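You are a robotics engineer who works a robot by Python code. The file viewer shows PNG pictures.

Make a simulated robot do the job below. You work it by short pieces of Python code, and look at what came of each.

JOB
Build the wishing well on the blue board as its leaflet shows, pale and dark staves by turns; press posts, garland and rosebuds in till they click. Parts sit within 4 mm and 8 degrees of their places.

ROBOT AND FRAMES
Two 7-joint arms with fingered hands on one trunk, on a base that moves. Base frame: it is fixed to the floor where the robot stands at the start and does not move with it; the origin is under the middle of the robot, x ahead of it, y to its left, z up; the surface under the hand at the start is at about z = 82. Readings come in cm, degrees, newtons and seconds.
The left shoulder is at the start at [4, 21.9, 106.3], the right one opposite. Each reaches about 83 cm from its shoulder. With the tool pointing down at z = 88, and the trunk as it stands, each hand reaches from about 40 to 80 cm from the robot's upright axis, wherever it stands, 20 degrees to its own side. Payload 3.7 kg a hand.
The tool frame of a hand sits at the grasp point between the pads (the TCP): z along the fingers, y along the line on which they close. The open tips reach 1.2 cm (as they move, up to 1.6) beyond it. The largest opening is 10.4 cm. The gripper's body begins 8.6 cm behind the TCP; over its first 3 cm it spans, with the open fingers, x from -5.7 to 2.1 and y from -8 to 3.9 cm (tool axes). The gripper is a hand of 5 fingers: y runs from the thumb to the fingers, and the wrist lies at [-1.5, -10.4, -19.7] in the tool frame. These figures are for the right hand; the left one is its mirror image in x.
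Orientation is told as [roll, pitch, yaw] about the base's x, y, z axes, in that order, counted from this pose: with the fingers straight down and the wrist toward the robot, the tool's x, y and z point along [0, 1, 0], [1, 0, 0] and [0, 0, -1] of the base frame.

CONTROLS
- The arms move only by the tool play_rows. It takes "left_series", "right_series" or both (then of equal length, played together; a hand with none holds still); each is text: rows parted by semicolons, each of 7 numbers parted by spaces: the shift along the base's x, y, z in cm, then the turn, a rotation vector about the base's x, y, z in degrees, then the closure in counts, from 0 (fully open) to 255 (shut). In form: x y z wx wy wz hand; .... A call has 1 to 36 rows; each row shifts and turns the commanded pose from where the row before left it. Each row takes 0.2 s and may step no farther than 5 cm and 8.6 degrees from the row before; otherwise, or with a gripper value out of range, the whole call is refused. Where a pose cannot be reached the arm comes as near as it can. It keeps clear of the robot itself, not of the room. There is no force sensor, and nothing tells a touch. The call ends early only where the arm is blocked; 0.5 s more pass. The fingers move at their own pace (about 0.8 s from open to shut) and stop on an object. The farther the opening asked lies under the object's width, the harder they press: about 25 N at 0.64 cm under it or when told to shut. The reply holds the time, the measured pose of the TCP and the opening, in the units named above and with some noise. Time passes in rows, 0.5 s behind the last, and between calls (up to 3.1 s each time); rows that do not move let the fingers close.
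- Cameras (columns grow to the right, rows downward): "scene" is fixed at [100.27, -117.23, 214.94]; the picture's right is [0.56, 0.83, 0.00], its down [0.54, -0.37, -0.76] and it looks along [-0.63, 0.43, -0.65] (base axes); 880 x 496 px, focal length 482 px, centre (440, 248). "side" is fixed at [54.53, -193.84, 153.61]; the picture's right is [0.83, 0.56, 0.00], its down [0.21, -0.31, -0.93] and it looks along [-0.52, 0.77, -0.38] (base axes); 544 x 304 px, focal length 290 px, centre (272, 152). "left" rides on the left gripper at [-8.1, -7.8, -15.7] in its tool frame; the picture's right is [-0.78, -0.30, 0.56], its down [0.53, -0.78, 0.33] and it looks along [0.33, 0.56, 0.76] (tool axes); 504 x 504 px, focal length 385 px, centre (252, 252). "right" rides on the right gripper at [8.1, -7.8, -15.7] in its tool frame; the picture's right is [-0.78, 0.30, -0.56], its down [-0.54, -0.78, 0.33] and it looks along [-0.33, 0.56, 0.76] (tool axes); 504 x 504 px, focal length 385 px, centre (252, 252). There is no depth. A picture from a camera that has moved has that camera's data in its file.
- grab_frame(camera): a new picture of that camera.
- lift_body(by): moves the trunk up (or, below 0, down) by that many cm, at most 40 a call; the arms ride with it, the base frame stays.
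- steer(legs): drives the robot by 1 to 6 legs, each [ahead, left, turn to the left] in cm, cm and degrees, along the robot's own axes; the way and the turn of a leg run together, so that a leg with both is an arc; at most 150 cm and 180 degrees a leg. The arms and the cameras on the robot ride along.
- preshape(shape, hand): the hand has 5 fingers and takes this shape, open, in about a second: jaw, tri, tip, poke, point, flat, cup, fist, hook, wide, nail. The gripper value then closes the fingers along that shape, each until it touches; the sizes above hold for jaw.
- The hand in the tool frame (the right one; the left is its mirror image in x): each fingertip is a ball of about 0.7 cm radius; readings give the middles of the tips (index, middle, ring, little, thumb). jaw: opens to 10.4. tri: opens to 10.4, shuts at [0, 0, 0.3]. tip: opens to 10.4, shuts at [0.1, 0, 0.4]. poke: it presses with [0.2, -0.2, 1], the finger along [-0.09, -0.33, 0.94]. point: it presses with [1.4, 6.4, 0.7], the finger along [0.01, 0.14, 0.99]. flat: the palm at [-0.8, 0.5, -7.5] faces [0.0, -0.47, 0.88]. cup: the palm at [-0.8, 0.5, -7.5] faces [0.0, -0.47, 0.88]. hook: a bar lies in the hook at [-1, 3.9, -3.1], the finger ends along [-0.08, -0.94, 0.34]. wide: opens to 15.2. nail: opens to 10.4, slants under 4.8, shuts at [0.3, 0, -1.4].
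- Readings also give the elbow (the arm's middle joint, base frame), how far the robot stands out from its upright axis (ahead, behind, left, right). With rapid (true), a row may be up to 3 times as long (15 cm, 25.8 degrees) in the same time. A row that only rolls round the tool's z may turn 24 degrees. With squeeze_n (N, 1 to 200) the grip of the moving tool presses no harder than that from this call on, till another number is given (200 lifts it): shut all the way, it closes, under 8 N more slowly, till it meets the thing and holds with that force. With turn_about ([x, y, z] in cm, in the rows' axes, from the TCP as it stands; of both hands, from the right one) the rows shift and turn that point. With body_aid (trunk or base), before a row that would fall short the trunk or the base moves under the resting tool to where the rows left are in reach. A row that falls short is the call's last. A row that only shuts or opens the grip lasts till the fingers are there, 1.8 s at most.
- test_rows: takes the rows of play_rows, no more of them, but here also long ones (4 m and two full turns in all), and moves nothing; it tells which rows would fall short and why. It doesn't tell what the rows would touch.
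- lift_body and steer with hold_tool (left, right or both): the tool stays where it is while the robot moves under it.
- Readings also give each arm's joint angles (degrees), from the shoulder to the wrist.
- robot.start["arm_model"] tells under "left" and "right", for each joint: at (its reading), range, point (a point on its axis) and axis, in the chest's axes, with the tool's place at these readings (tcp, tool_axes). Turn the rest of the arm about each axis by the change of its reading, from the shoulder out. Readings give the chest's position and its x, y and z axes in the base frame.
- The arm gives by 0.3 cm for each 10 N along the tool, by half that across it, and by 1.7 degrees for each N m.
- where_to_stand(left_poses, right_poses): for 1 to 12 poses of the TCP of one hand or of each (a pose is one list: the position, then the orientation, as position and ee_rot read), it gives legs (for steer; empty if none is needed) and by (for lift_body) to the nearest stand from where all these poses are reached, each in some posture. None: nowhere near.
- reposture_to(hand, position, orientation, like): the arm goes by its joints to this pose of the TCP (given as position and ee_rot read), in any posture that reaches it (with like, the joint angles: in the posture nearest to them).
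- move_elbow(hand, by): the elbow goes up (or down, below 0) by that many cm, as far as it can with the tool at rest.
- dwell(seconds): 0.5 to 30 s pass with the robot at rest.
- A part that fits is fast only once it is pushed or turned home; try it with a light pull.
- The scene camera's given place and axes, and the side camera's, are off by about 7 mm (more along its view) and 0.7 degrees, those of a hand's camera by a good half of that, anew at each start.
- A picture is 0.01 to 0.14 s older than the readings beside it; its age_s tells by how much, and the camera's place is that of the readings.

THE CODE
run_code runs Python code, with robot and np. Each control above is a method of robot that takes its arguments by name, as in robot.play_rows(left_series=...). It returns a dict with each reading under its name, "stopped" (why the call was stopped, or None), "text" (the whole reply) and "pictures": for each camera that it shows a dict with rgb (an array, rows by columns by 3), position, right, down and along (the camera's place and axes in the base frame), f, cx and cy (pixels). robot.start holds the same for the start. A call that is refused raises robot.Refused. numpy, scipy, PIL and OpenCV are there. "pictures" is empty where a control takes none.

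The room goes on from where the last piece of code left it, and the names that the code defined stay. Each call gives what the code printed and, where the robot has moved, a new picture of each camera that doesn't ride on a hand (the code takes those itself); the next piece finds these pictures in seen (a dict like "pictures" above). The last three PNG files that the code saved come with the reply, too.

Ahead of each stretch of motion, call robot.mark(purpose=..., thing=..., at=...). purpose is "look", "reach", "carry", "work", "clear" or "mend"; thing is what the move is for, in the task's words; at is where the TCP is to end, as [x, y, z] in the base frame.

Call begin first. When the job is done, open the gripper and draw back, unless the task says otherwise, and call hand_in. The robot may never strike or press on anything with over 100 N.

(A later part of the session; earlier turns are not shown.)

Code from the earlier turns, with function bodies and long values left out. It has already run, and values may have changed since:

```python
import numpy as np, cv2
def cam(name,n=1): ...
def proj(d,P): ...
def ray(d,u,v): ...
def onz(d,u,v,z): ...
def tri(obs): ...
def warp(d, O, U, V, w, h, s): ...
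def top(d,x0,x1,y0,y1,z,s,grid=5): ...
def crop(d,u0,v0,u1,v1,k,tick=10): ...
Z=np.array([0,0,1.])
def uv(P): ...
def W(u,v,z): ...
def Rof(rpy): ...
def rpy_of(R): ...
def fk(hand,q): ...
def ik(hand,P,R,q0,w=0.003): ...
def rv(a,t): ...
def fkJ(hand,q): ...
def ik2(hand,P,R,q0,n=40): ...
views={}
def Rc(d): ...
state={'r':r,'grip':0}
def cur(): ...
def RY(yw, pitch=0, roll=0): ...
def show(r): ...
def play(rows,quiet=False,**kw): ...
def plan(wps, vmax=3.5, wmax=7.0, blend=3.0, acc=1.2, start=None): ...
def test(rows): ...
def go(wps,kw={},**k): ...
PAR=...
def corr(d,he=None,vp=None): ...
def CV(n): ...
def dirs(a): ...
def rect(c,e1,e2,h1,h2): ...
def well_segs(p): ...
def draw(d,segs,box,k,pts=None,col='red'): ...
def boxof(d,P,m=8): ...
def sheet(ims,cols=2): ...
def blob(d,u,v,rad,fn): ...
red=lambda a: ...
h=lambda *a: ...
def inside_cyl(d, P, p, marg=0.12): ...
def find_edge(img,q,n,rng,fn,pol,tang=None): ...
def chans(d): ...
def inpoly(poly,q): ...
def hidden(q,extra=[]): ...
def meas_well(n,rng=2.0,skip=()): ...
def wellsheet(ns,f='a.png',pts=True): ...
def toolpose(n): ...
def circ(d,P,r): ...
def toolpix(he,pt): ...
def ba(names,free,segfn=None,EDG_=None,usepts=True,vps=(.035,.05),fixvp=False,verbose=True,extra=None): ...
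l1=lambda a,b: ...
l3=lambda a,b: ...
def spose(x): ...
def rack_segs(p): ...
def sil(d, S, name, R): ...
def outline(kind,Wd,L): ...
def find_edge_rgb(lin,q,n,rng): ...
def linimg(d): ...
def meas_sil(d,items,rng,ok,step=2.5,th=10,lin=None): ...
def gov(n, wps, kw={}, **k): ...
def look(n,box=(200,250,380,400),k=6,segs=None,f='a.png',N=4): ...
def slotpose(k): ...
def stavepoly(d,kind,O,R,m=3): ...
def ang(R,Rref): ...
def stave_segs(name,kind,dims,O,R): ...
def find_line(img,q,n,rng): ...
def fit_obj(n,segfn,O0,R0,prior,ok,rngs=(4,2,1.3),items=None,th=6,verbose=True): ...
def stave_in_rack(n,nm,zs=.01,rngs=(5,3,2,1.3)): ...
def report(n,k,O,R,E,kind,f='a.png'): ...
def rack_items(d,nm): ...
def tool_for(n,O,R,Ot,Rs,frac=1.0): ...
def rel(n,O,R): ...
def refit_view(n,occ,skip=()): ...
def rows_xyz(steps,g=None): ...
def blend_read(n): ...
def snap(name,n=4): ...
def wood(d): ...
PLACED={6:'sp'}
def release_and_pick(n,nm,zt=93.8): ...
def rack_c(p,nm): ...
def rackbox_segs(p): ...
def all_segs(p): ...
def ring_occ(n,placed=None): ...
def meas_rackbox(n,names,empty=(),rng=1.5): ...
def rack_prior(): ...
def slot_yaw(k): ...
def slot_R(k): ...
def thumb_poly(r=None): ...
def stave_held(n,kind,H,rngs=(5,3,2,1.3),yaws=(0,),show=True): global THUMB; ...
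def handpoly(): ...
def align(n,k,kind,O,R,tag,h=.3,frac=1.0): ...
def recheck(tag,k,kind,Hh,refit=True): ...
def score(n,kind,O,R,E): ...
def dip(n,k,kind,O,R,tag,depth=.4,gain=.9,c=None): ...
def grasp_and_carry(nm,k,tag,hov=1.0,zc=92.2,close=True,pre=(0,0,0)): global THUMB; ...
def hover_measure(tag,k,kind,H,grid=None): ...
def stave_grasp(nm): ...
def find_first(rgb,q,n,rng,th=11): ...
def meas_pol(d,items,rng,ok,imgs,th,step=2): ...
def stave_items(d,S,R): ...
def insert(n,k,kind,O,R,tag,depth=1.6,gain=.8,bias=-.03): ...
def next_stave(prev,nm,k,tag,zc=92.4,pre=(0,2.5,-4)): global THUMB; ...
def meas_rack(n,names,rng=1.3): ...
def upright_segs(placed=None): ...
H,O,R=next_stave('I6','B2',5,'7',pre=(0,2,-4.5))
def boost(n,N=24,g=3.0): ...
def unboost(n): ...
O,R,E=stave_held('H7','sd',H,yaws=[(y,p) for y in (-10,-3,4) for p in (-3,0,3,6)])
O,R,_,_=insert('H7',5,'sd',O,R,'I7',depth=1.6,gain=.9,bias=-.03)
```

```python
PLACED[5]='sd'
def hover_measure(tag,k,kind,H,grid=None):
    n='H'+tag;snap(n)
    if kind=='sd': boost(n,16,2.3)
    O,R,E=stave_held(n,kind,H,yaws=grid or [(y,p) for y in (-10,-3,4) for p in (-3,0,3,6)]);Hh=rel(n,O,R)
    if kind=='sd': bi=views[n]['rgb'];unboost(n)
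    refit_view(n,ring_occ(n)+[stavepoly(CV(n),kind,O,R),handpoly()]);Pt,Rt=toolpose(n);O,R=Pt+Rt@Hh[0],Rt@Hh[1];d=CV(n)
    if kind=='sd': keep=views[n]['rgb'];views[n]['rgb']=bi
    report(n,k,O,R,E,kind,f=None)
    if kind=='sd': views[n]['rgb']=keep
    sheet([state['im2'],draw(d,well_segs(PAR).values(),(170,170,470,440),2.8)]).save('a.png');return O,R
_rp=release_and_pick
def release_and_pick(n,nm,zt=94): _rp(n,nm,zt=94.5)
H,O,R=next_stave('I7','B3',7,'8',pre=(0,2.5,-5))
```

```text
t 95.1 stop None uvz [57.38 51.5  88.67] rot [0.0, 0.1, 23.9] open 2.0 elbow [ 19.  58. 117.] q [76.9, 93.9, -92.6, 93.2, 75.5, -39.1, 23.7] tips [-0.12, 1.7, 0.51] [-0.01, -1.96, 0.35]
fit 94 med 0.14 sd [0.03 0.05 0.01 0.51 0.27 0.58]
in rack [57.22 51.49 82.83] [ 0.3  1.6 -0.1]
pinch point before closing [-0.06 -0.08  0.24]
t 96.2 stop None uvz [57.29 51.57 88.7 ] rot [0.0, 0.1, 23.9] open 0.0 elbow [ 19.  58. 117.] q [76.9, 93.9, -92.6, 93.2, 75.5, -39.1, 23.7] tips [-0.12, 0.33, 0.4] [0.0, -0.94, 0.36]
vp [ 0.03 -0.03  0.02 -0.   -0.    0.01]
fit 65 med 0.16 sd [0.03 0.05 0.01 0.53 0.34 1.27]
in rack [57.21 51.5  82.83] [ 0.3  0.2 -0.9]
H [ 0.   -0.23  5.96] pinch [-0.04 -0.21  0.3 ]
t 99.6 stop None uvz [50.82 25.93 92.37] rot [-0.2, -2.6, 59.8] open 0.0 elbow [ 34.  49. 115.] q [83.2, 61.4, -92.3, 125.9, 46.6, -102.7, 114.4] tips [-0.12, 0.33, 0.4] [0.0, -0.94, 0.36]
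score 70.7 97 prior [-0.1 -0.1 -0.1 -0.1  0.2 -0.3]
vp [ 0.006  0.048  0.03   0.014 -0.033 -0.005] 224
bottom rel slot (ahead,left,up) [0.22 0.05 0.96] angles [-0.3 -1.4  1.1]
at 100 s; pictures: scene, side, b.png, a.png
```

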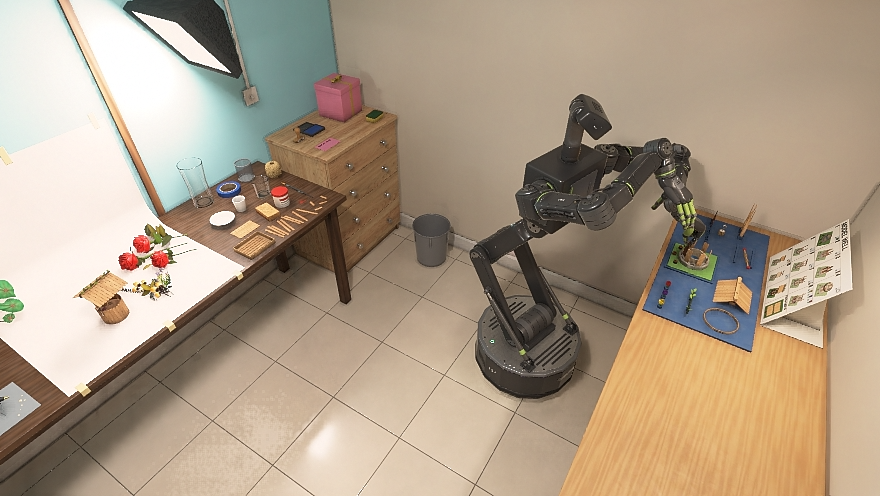

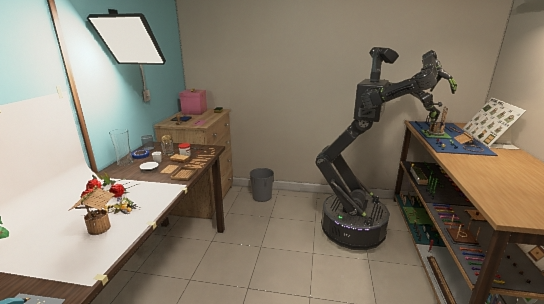

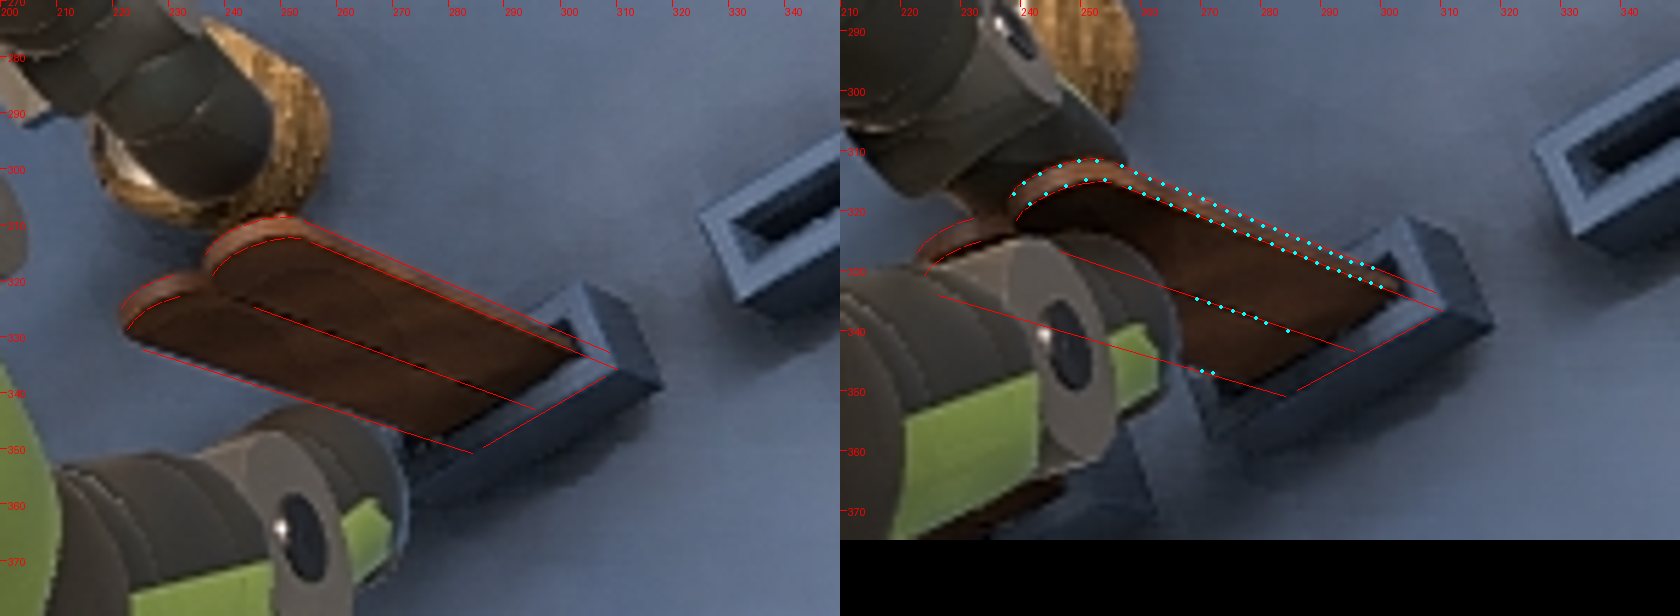

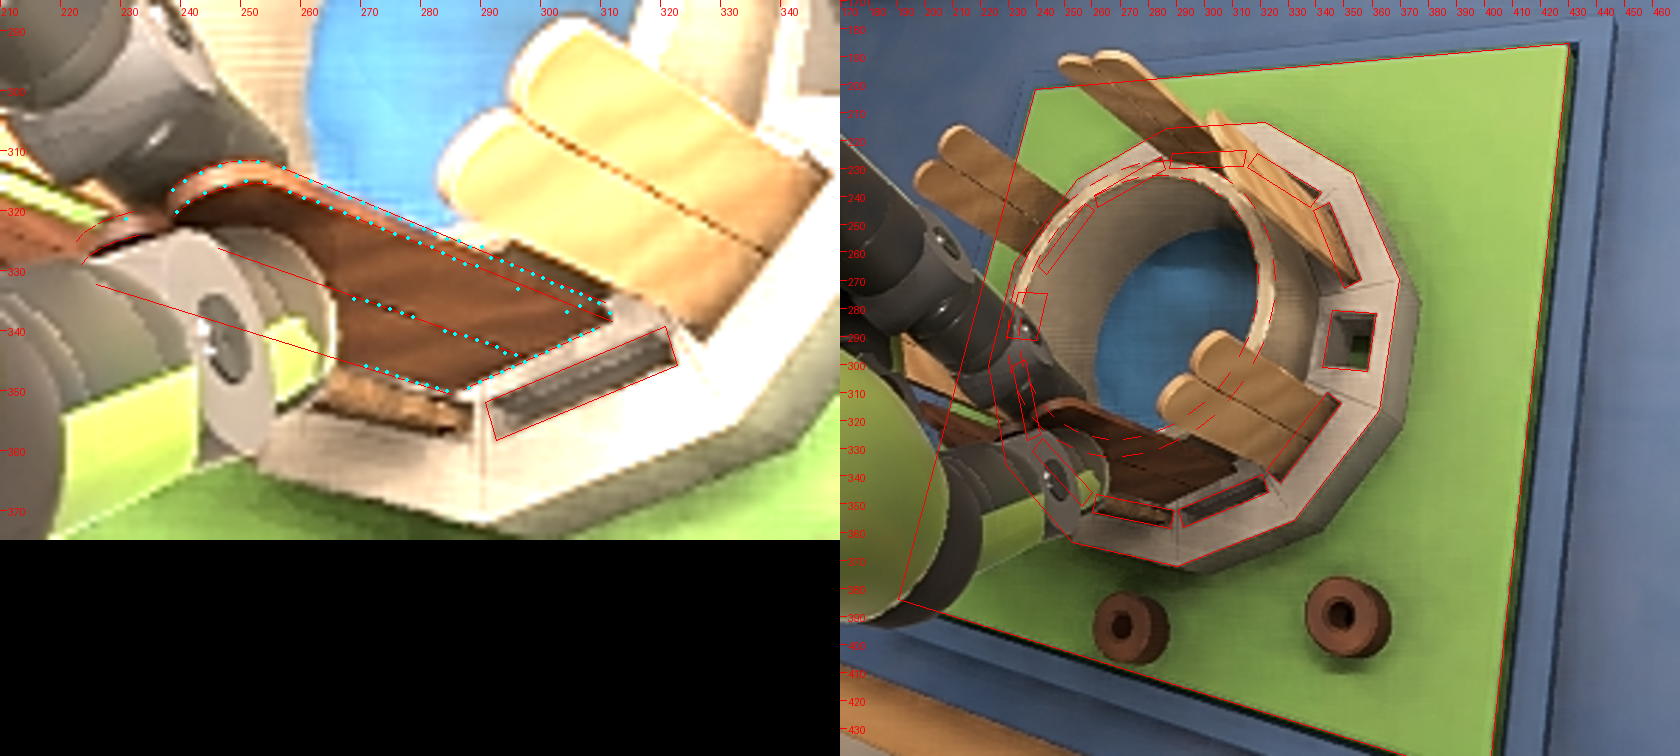

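```python
O,R,_,_=insert('H8',7,'sd',O,R,'I8',depth=1.6,gain=.9,bias=-.03)
```

```text
t 101.3 stop None uvz [50.61 25.85 90.05] rot [-0.4, -2.6, 59.9] open 0.0 elbow [ 34.  49. 113.] q [80.0, 60.7, -93.7, 125.1, 43.3, -100.8, 116.2] tips [-0.12, 0.33, 0.4] [0.0, -0.94, 0.36]
vp [-0.067  0.026 -0.023  0.002 -0.033  0.036] 199
as held before: bottom rel slot (ahead,left,up) [ 0.05 -0.01 -1.51] angles [-0.3 -1.4  1.1]
at 101 s; pictures: scene, side, a.png
```

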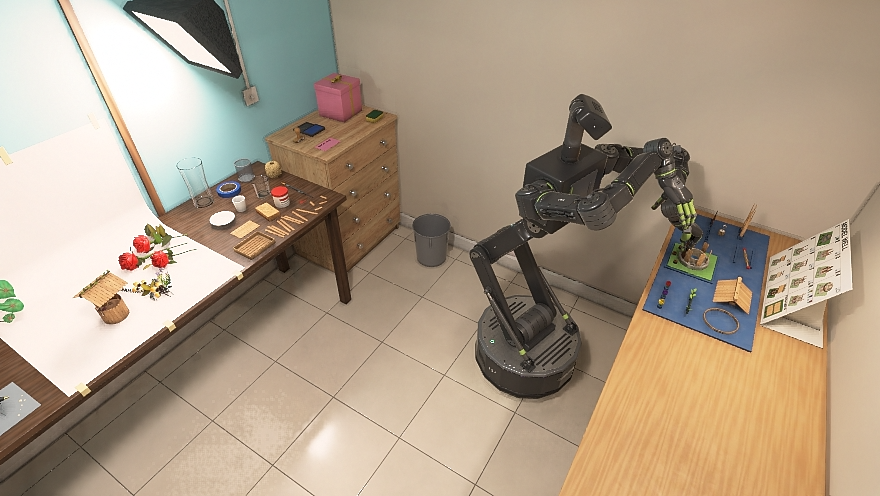

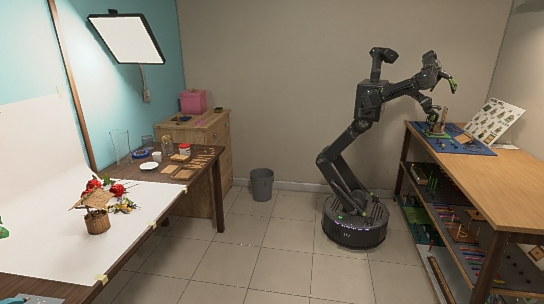

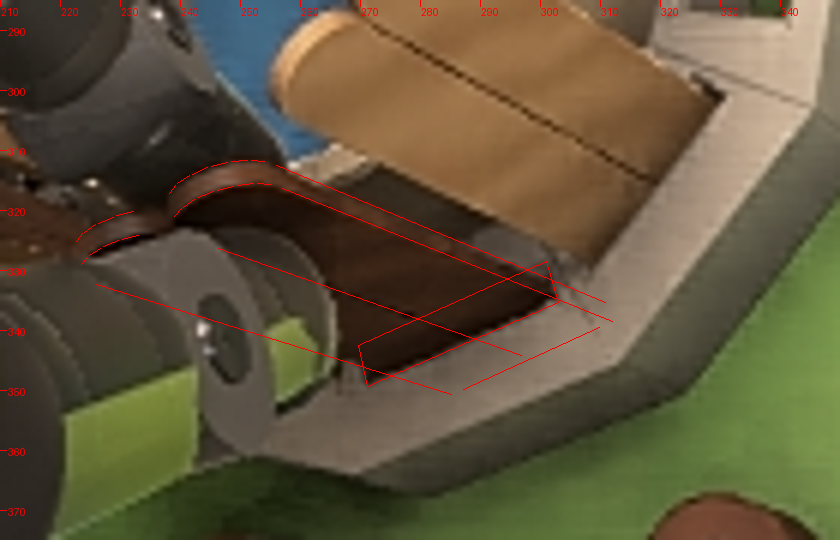

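```python
PLACED[7]='sd'
P,e=tri([(CV('G5c'),280.3,120.8),(CV('L1'),239.2,306.7),(CV('L2'),276.7,321.6),(CV('H6'),184,172)]);print(uv(P),e)
P,e=tri([(CV('G5c'),299,141),(CV('L1'),249.3,311.2),(CV('L2'),284.8,325.2),(CV('H6'),201.6,187.3)]);print(uv(P),e)
Pb=P
ims=[]
for n in ('G5c','G4c','H6','I6','H2','H2b','H2e','G3c'):
    d=CV(n);q=proj(d,Pb+.5*Z)
    if q.min()>30 and q.max()<474: ims.append(crop(d,int(q[0])-35,int(q[1])-35,int(q[0])+30,int(q[1])+28,8))
sheet(ims,3).save('a.png')
```

```text
[61.76780353 53.73240448 87.55784784] [array([-0.3, -0.3]), array([-0.6, -0.2]), array([-0.5, -0.2]), array([0.3, 2. ])]
[61.72048601 53.71811086 84.97002734] [array([-0.9,  1.2]), array([ 0.3, -0.3]), array([-0.2, -0.5]), array([-0.4,  0.4])]
at 101 s; pictures: a.png
```

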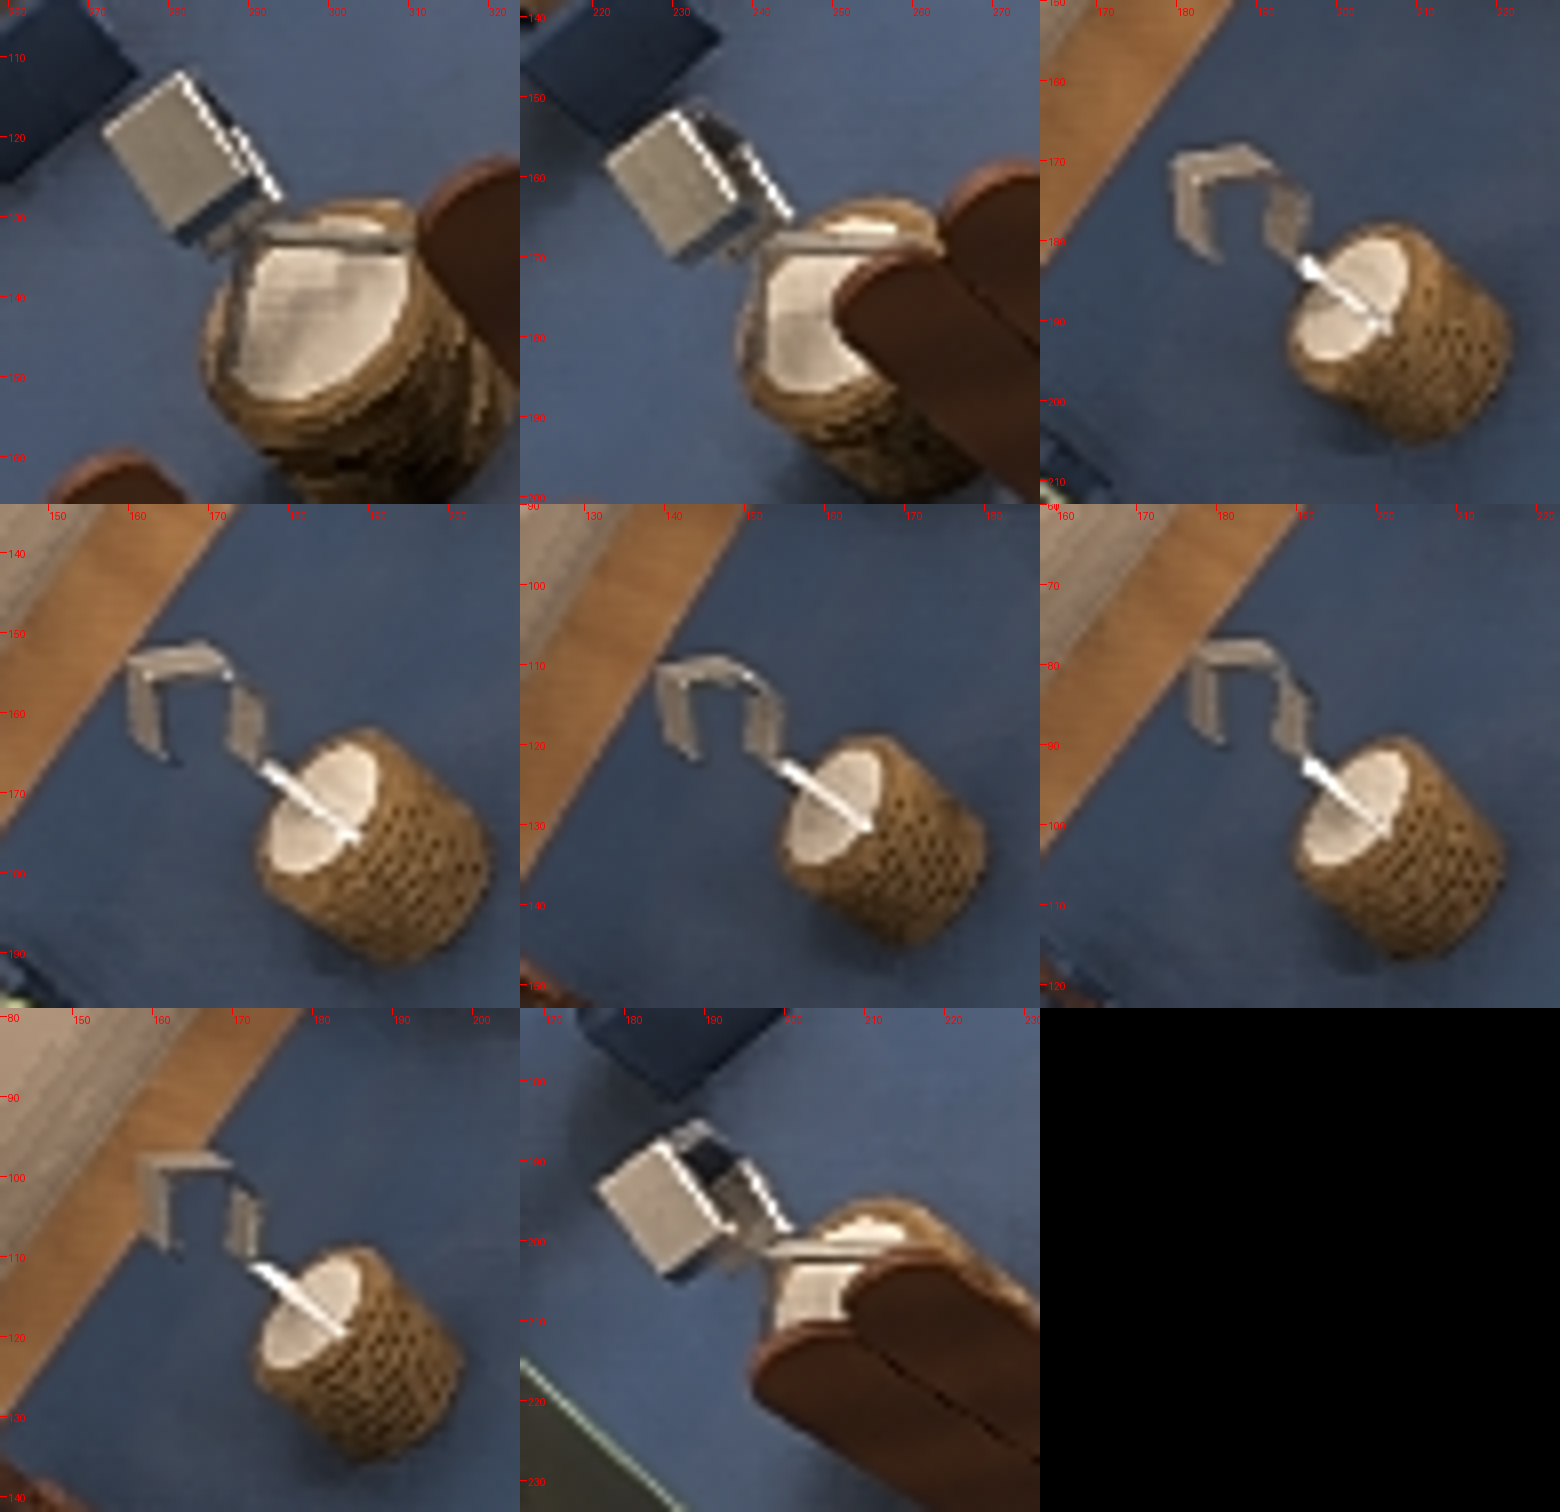

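```python
H,O,R=next_stave('I8','B4',11,'9',pre=(0,2,-4.5))
```

```text
t 106.0 stop None uvz [57.27 55.94 88.82] rot [-0.3, -0.1, 24.3] open 2.24 elbow [ 18.  59. 117.] q [76.0, 95.2, -91.8, 86.4, 85.4, -37.6, 11.4] tips [-0.02, 1.82, 0.41] [-0.01, -2.04, 0.32]
fit 99 med 0.11 sd [0.03 0.05 0.01 0.51 0.27 0.56]
in rack [57.15 55.79 82.83] [-0.1  2.  -0.3]
pinch point before closing [-0.08  0.04  0.34]
t 107.3 stop None uvz [57.3  55.94 88.82] rot [-0.3, -0.1, 24.3] open 0.0 elbow [ 18.  59. 117.] q [76.0, 95.2, -91.8, 86.3, 85.5, -37.6, 11.4] tips [-0.17, 0.5, 0.48] [0.04, -0.79, 0.24]
vp [-0.02 -0.04  0.02 -0.   -0.   -0.  ]
fit 68 med 0.15 sd [0.03 0.05 0.01 0.54 0.32 1.12]
in rack [57.15 55.79 82.83] [-0.   0.1 -1.4]
H [-0.02 -0.17  6.02] pinch [-0.05 -0.15  0.36]
t 110.9 stop None uvz [58.83 25.7  92.57] rot [-0.3, -2.1, 0.3] open 0.0 elbow [ 29.  53. 114.] q [75.4, 72.4, -81.2, 108.1, 62.6, -52.7, 35.9] tips [-0.22, 0.4, 0.39] [0.04, -0.79, 0.24]
score 64.2 95 prior [-1.2 -0.  -0.3  0.2  0.3 -0.2]
vp [-0.004  0.032 -0.016  0.031 -0.02  -0.019] 221
bottom rel slot (ahead,left,up) [-0.01  0.07  1.03] angles [ 1.1 -0.4  1.3]
at 111 s; pictures: scene, side, b.png, a.png
```

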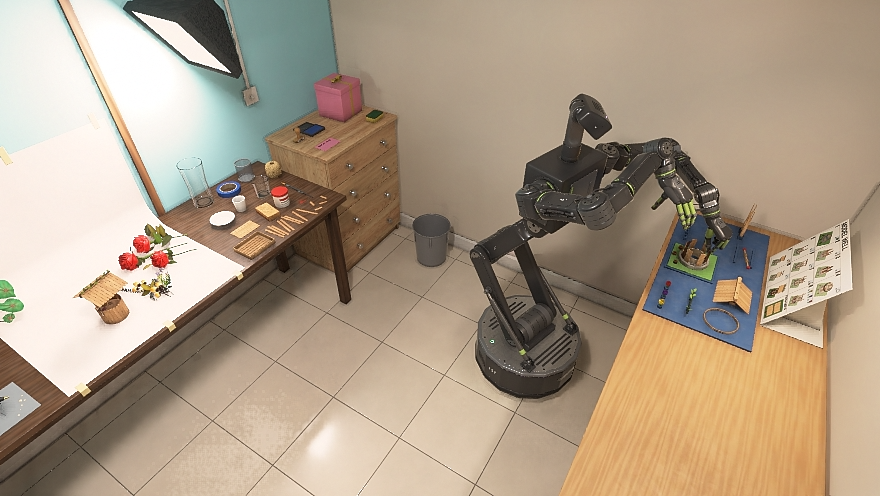

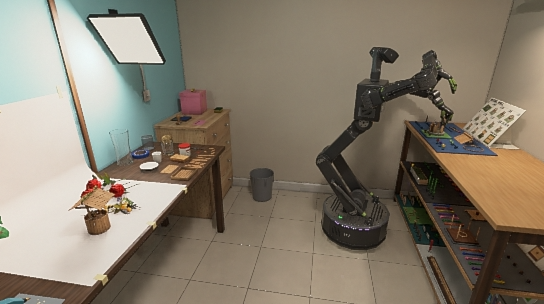

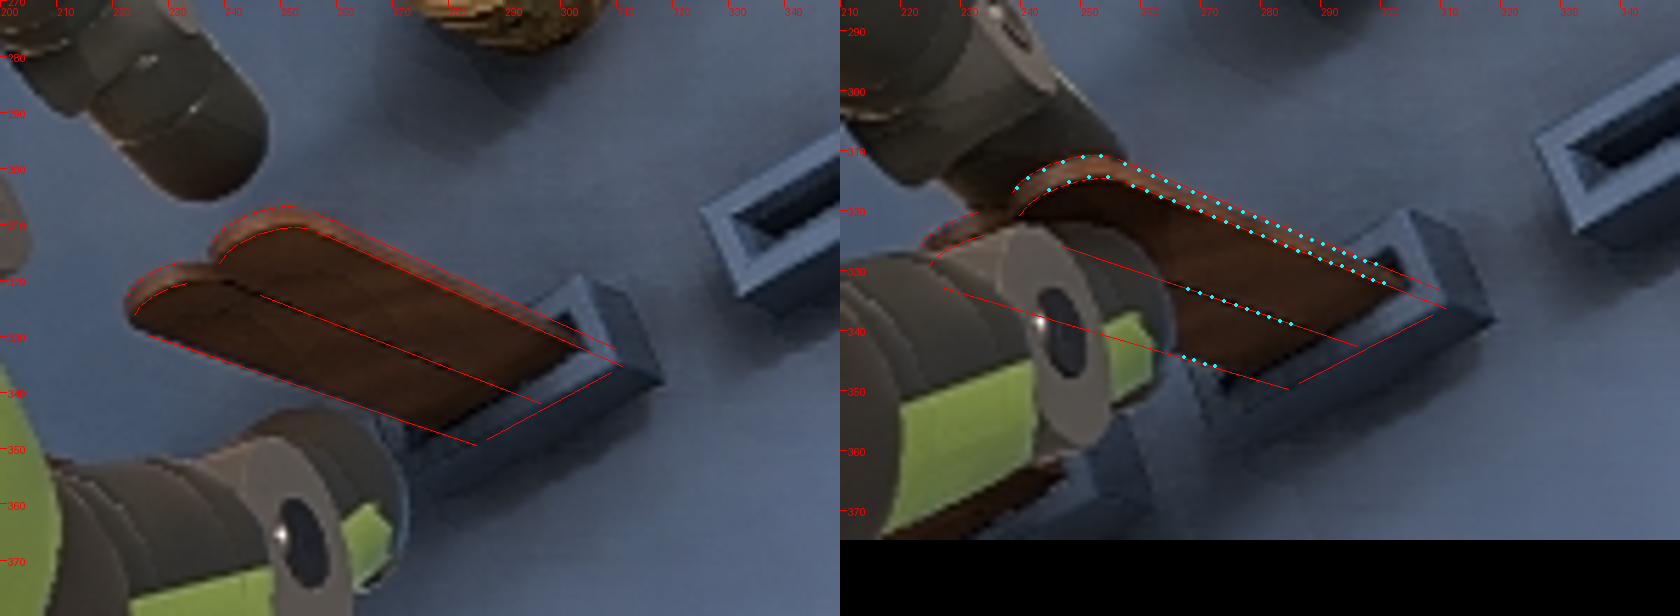

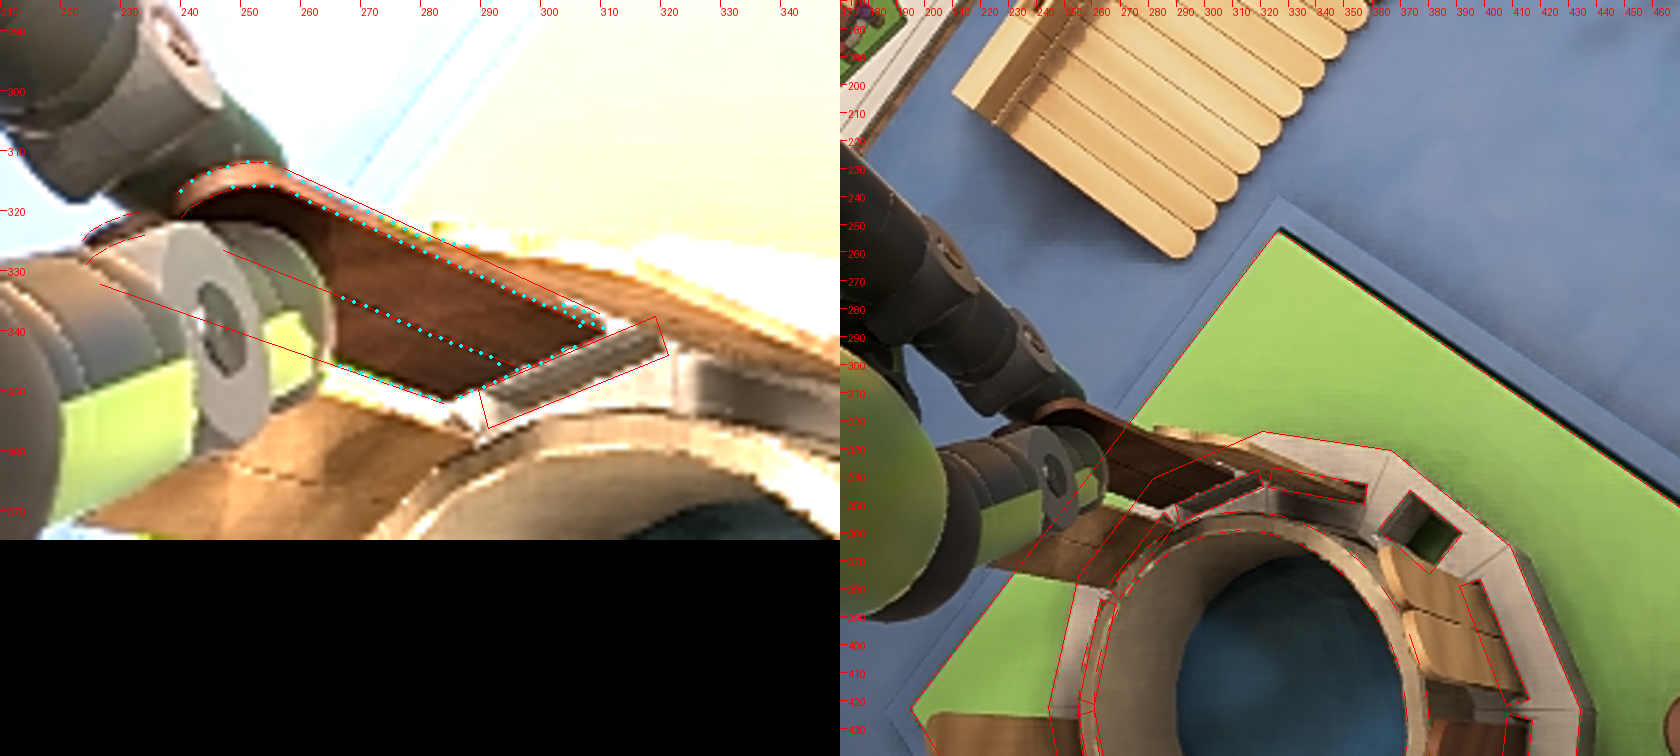

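```python
O,R,_,_=insert('H9',11,'sd',O,R,'I9',depth=1.62,gain=.8,bias=-.03)
```

```text
t 112.6 stop None uvz [58.7  25.68 89.83] rot [-0.3, -2.1, 0.3] open 0.0 elbow [ 29.  53. 113.] q [72.1, 71.8, -82.2, 107.2, 59.1, -49.3, 37.8] tips [-0.22, 0.4, 0.39] [0.04, -0.79, 0.24]
vp [-0.02   0.045  0.049  0.039 -0.005  0.032] 221
as held before: bottom rel slot (ahead,left,up) [-0.03  0.   -1.65] angles [ 1.1 -0.5  1.1]
at 113 s; pictures: scene, side, a.png
```

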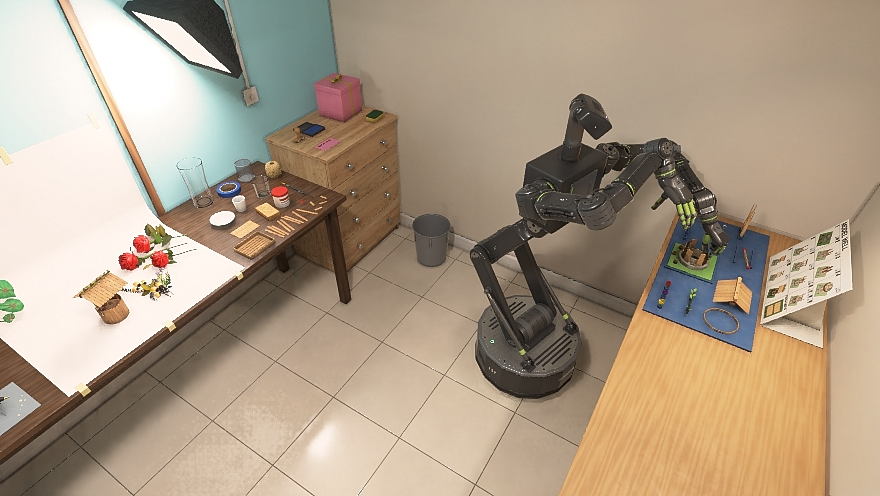

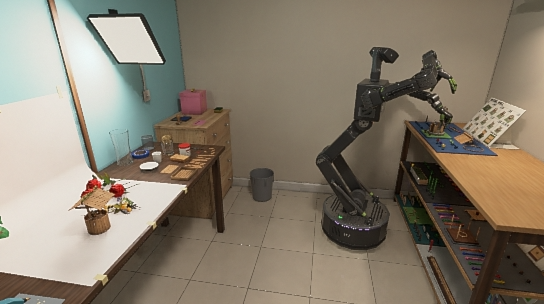

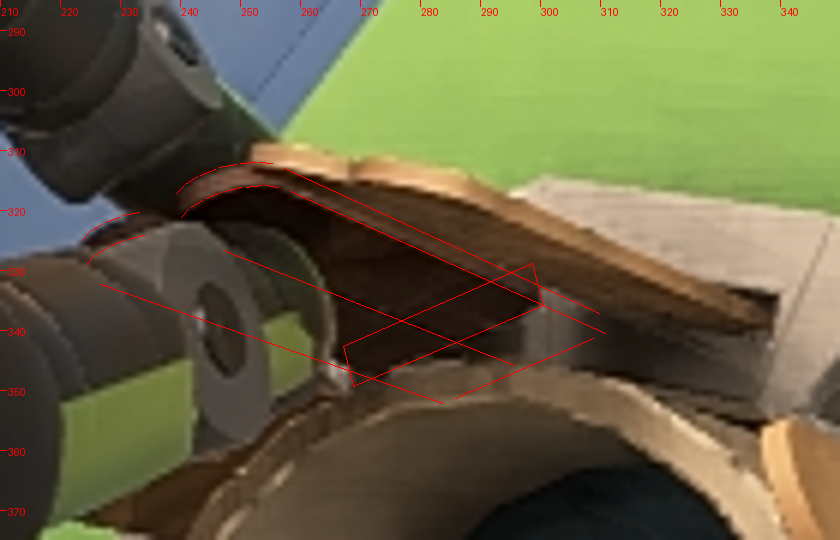

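```python
PLACED[11]='sd'
H,O,R=next_stave('I9','B5',1,'10',pre=(0,2,-4))
```

```text
t 117.7 stop None uvz [57.46 60.19 88.82] rot [-0.3, -0.1, 23.7] open 2.02 elbow [ 18.  59. 117.] q [65.3, 94.9, -82.3, 77.2, 98.5, -36.8, -3.9] tips [0.04, 1.76, 0.38] [-0.01, -2.01, 0.27]
fit 89 med 0.12 sd [0.03 0.05 0.01 0.51 0.28 0.6 ]
in rack [57.15 60.08 82.83] [ 0.   1.8 -0.1]
pinch point before closing [-0.14 -0.17  0.35]
t 119.2 stop None uvz [57.42 60.18 88.86] rot [-0.3, -0.1, 23.8] open 0.01 elbow [ 18.  59. 117.] q [65.3, 95.0, -82.3, 77.4, 98.3, -36.9, -3.6] tips [-0.18, 0.29, 0.39] [0.04, -1.0, 0.28]
vp [-0.02 -0.05  0.03 -0.   -0.    0.  ]
fit 65 med 0.19 sd [0.03 0.05 0.01 0.54 0.35 1.13]
in rack [57.15 60.07 82.83] [ 0.3 -0.6 -1.6]
H [-0.08 -0.28  6.07] pinch [-0.13 -0.34  0.41]
t 122.8 stop None uvz [58.83 30.65 92.5 ] rot [-0.5, -1.1, 59.6] open 0.01 elbow [ 33.  50. 111.] q [69.6, 63.3, -71.7, 109.2, 43.1, -95.5, 93.2] tips [-0.23, 0.38, 0.38] [-0.02, -0.83, 0.29]
score 53.3 98 prior [-0.9 -0.1 -0.2 -0.1  0.8 -0.3]
vp [-0.049  0.024  0.057  0.001  0.001  0.014] 216
bottom rel slot (ahead,left,up) [-0.09  0.02  0.94] angles [-0.4  2.2 -1.3]
at 123 s; pictures: scene, side, b.png, a.png
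```

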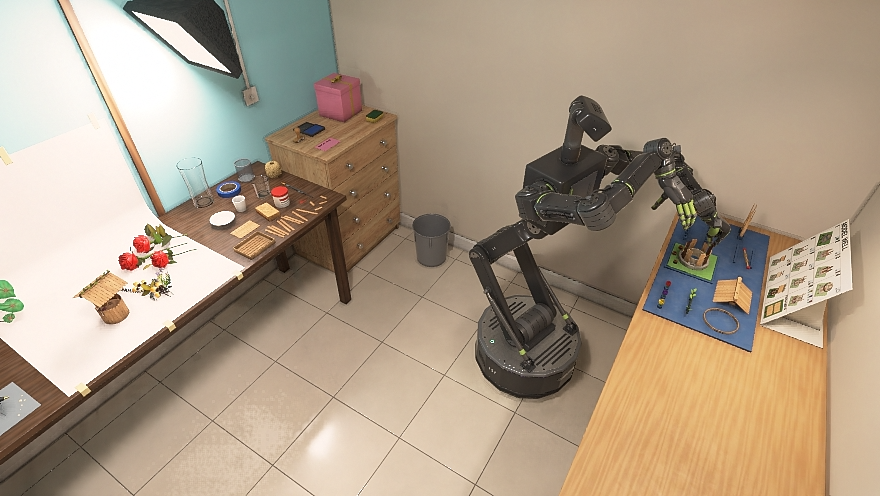

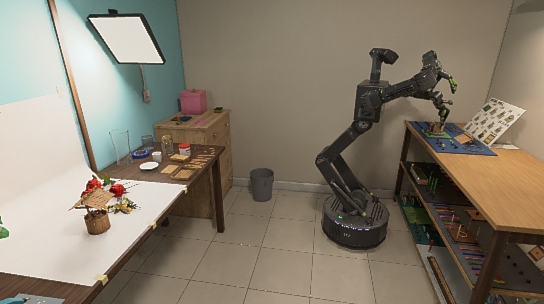

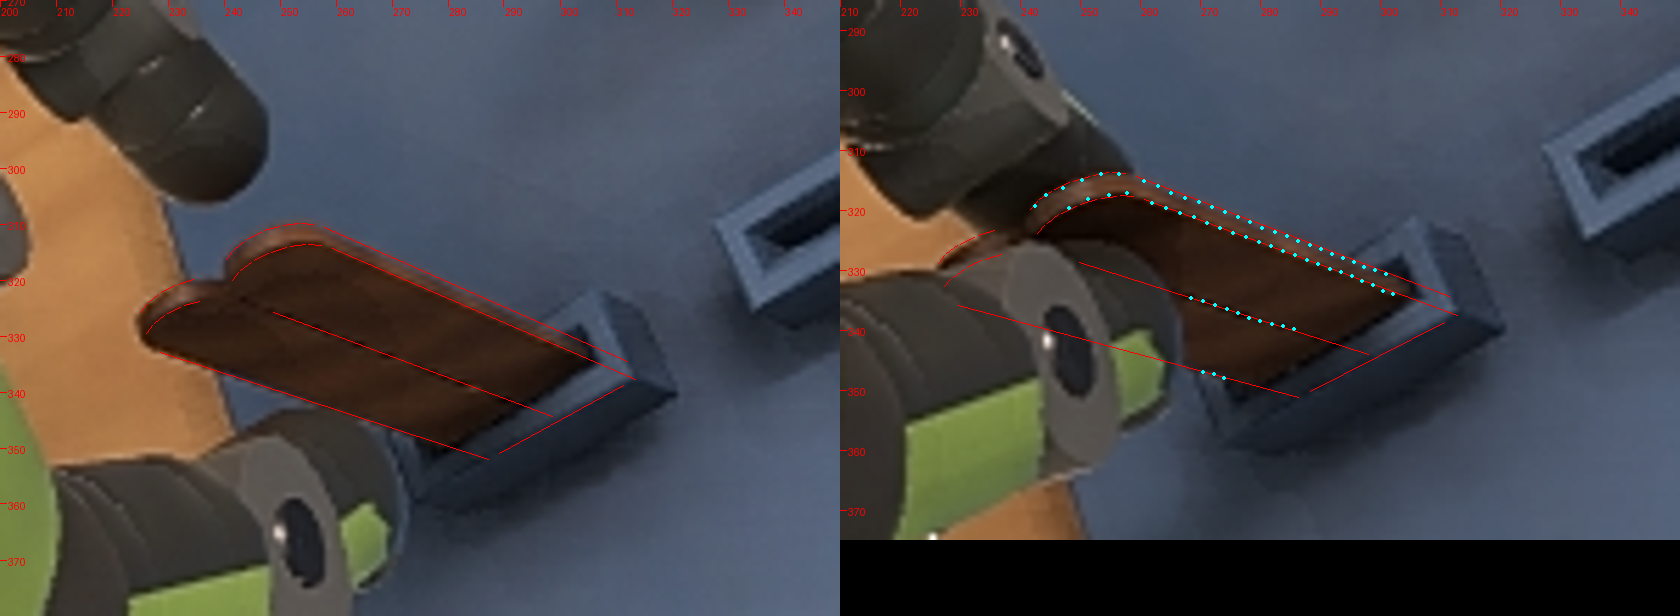

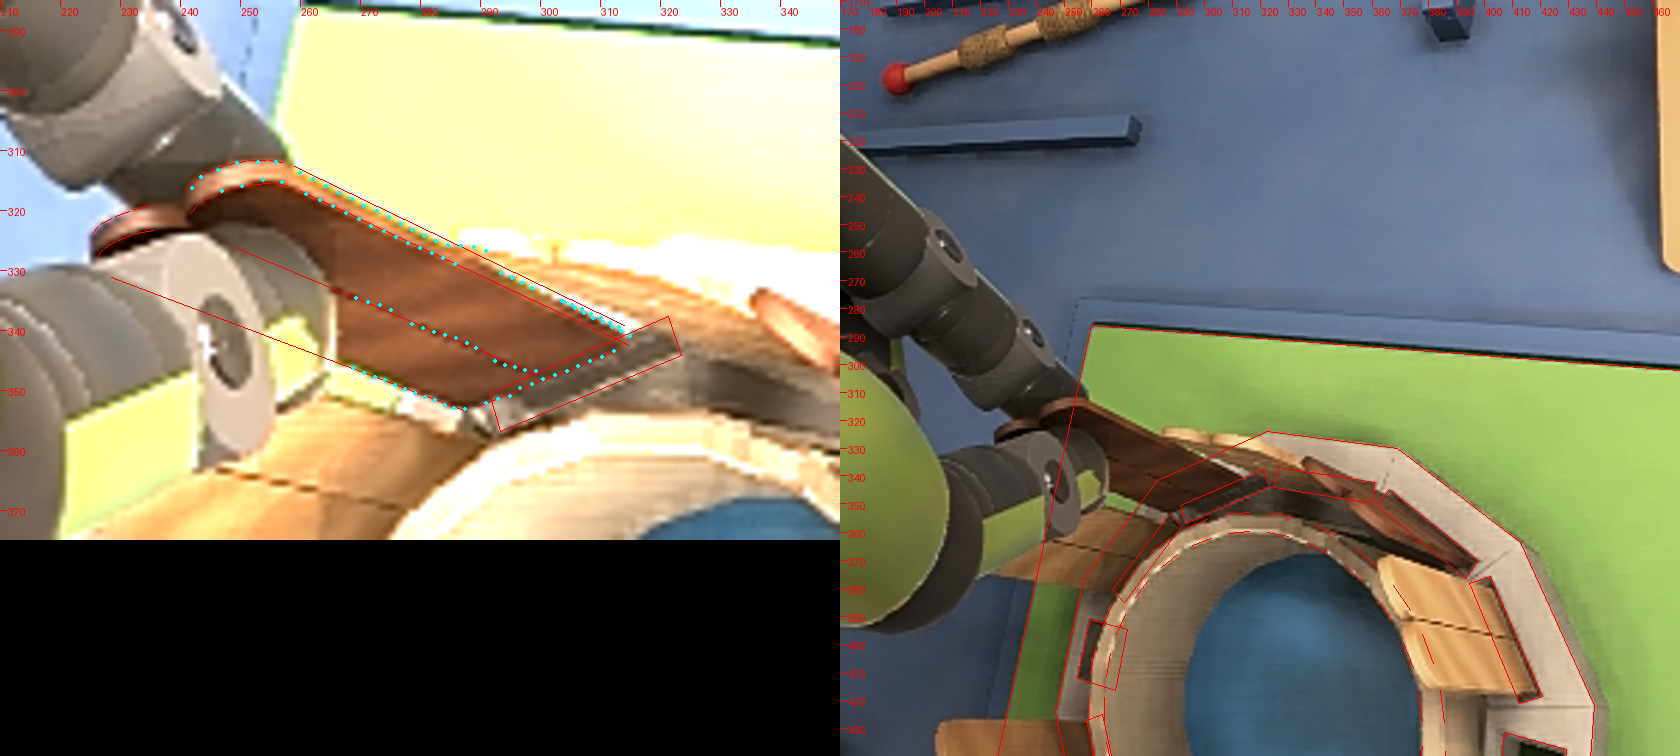

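```python
boost('H10',24,3.0);d=CV('H10');S=stave_segs('s','sd',PAR['sd'],O,R)
a=crop(d,270,322,330,362,14);b=draw(d,[it[1:3] for it in stave_items(d,S,R)],(270,322,330,362),14)
w=wood(d);c_=crop(dict(rgb=np.clip(w*2,0,255).astype(np.uint8)[...,None].repeat(3,2)),270,322,330,362,14)
sheet([a,b,c_]).save('a.png');unboost('H10')
```

```text
at 123 s; pictures: a.png
```

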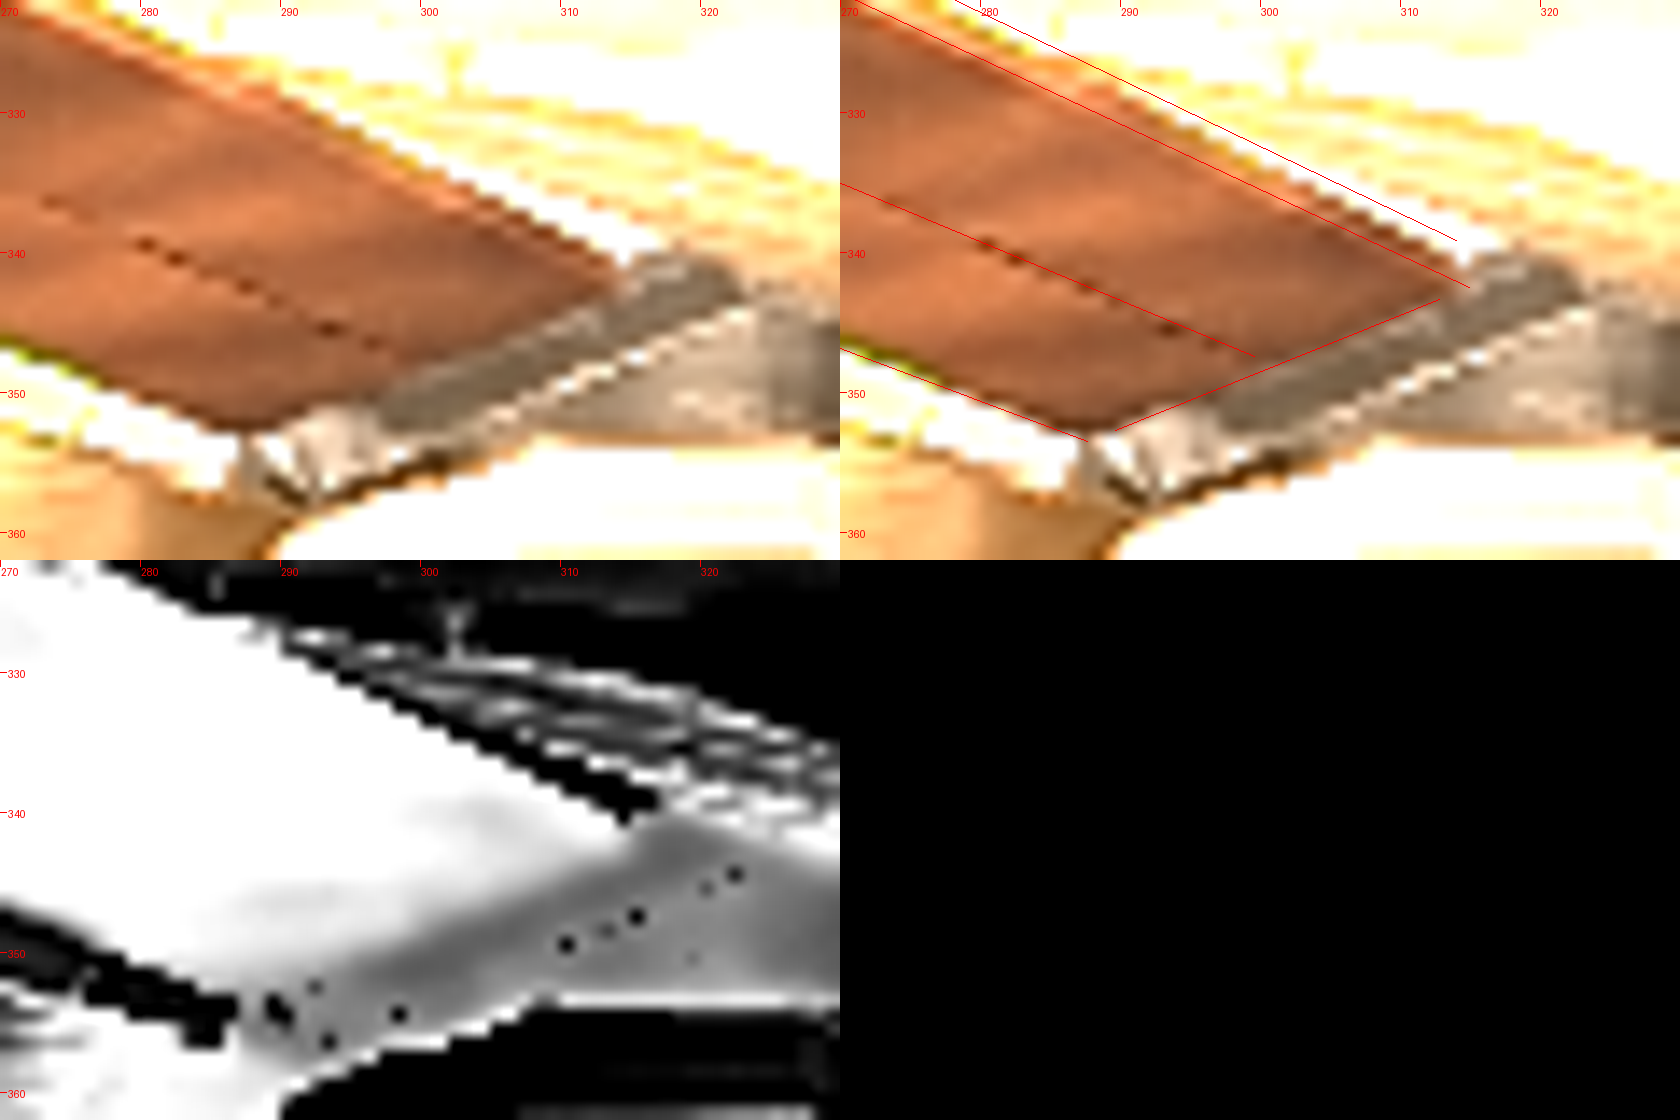

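```python
O,R,_,_=insert('H10',1,'sd',O,R,'I10',depth=1.62,gain=.8,bias=-.03)
PLACED[1]='sd'
Rr=cam('right',4)
sheet([crop(views[n],0,0,504,504,1.5,50) for n in ('H4','H3','H7','H9')]).save('b.png')
crop(Rr,0,0,504,504,2,50).save('c.png')
```

```text
t 124.5 stop None uvz [58.98 30.76 90.  ] rot [-0.5, -1.2, 59.5] open 0.01 elbow [ 32.  50. 110.] q [66.7, 62.9, -72.7, 108.1, 40.7, -92.7, 94.7] tips [-0.23, 0.38, 0.38] [-0.02, -0.83, 0.29]
vp [-0.049 -0.006 -0.    -0.007  0.011 -0.036] 212
as held before: bottom rel slot (ahead,left,up) [ 0.   -0.02 -1.58] angles [-0.5  2.1 -1.2]
at 125 s; pictures: scene, side, a.png, b.png, c.png
```

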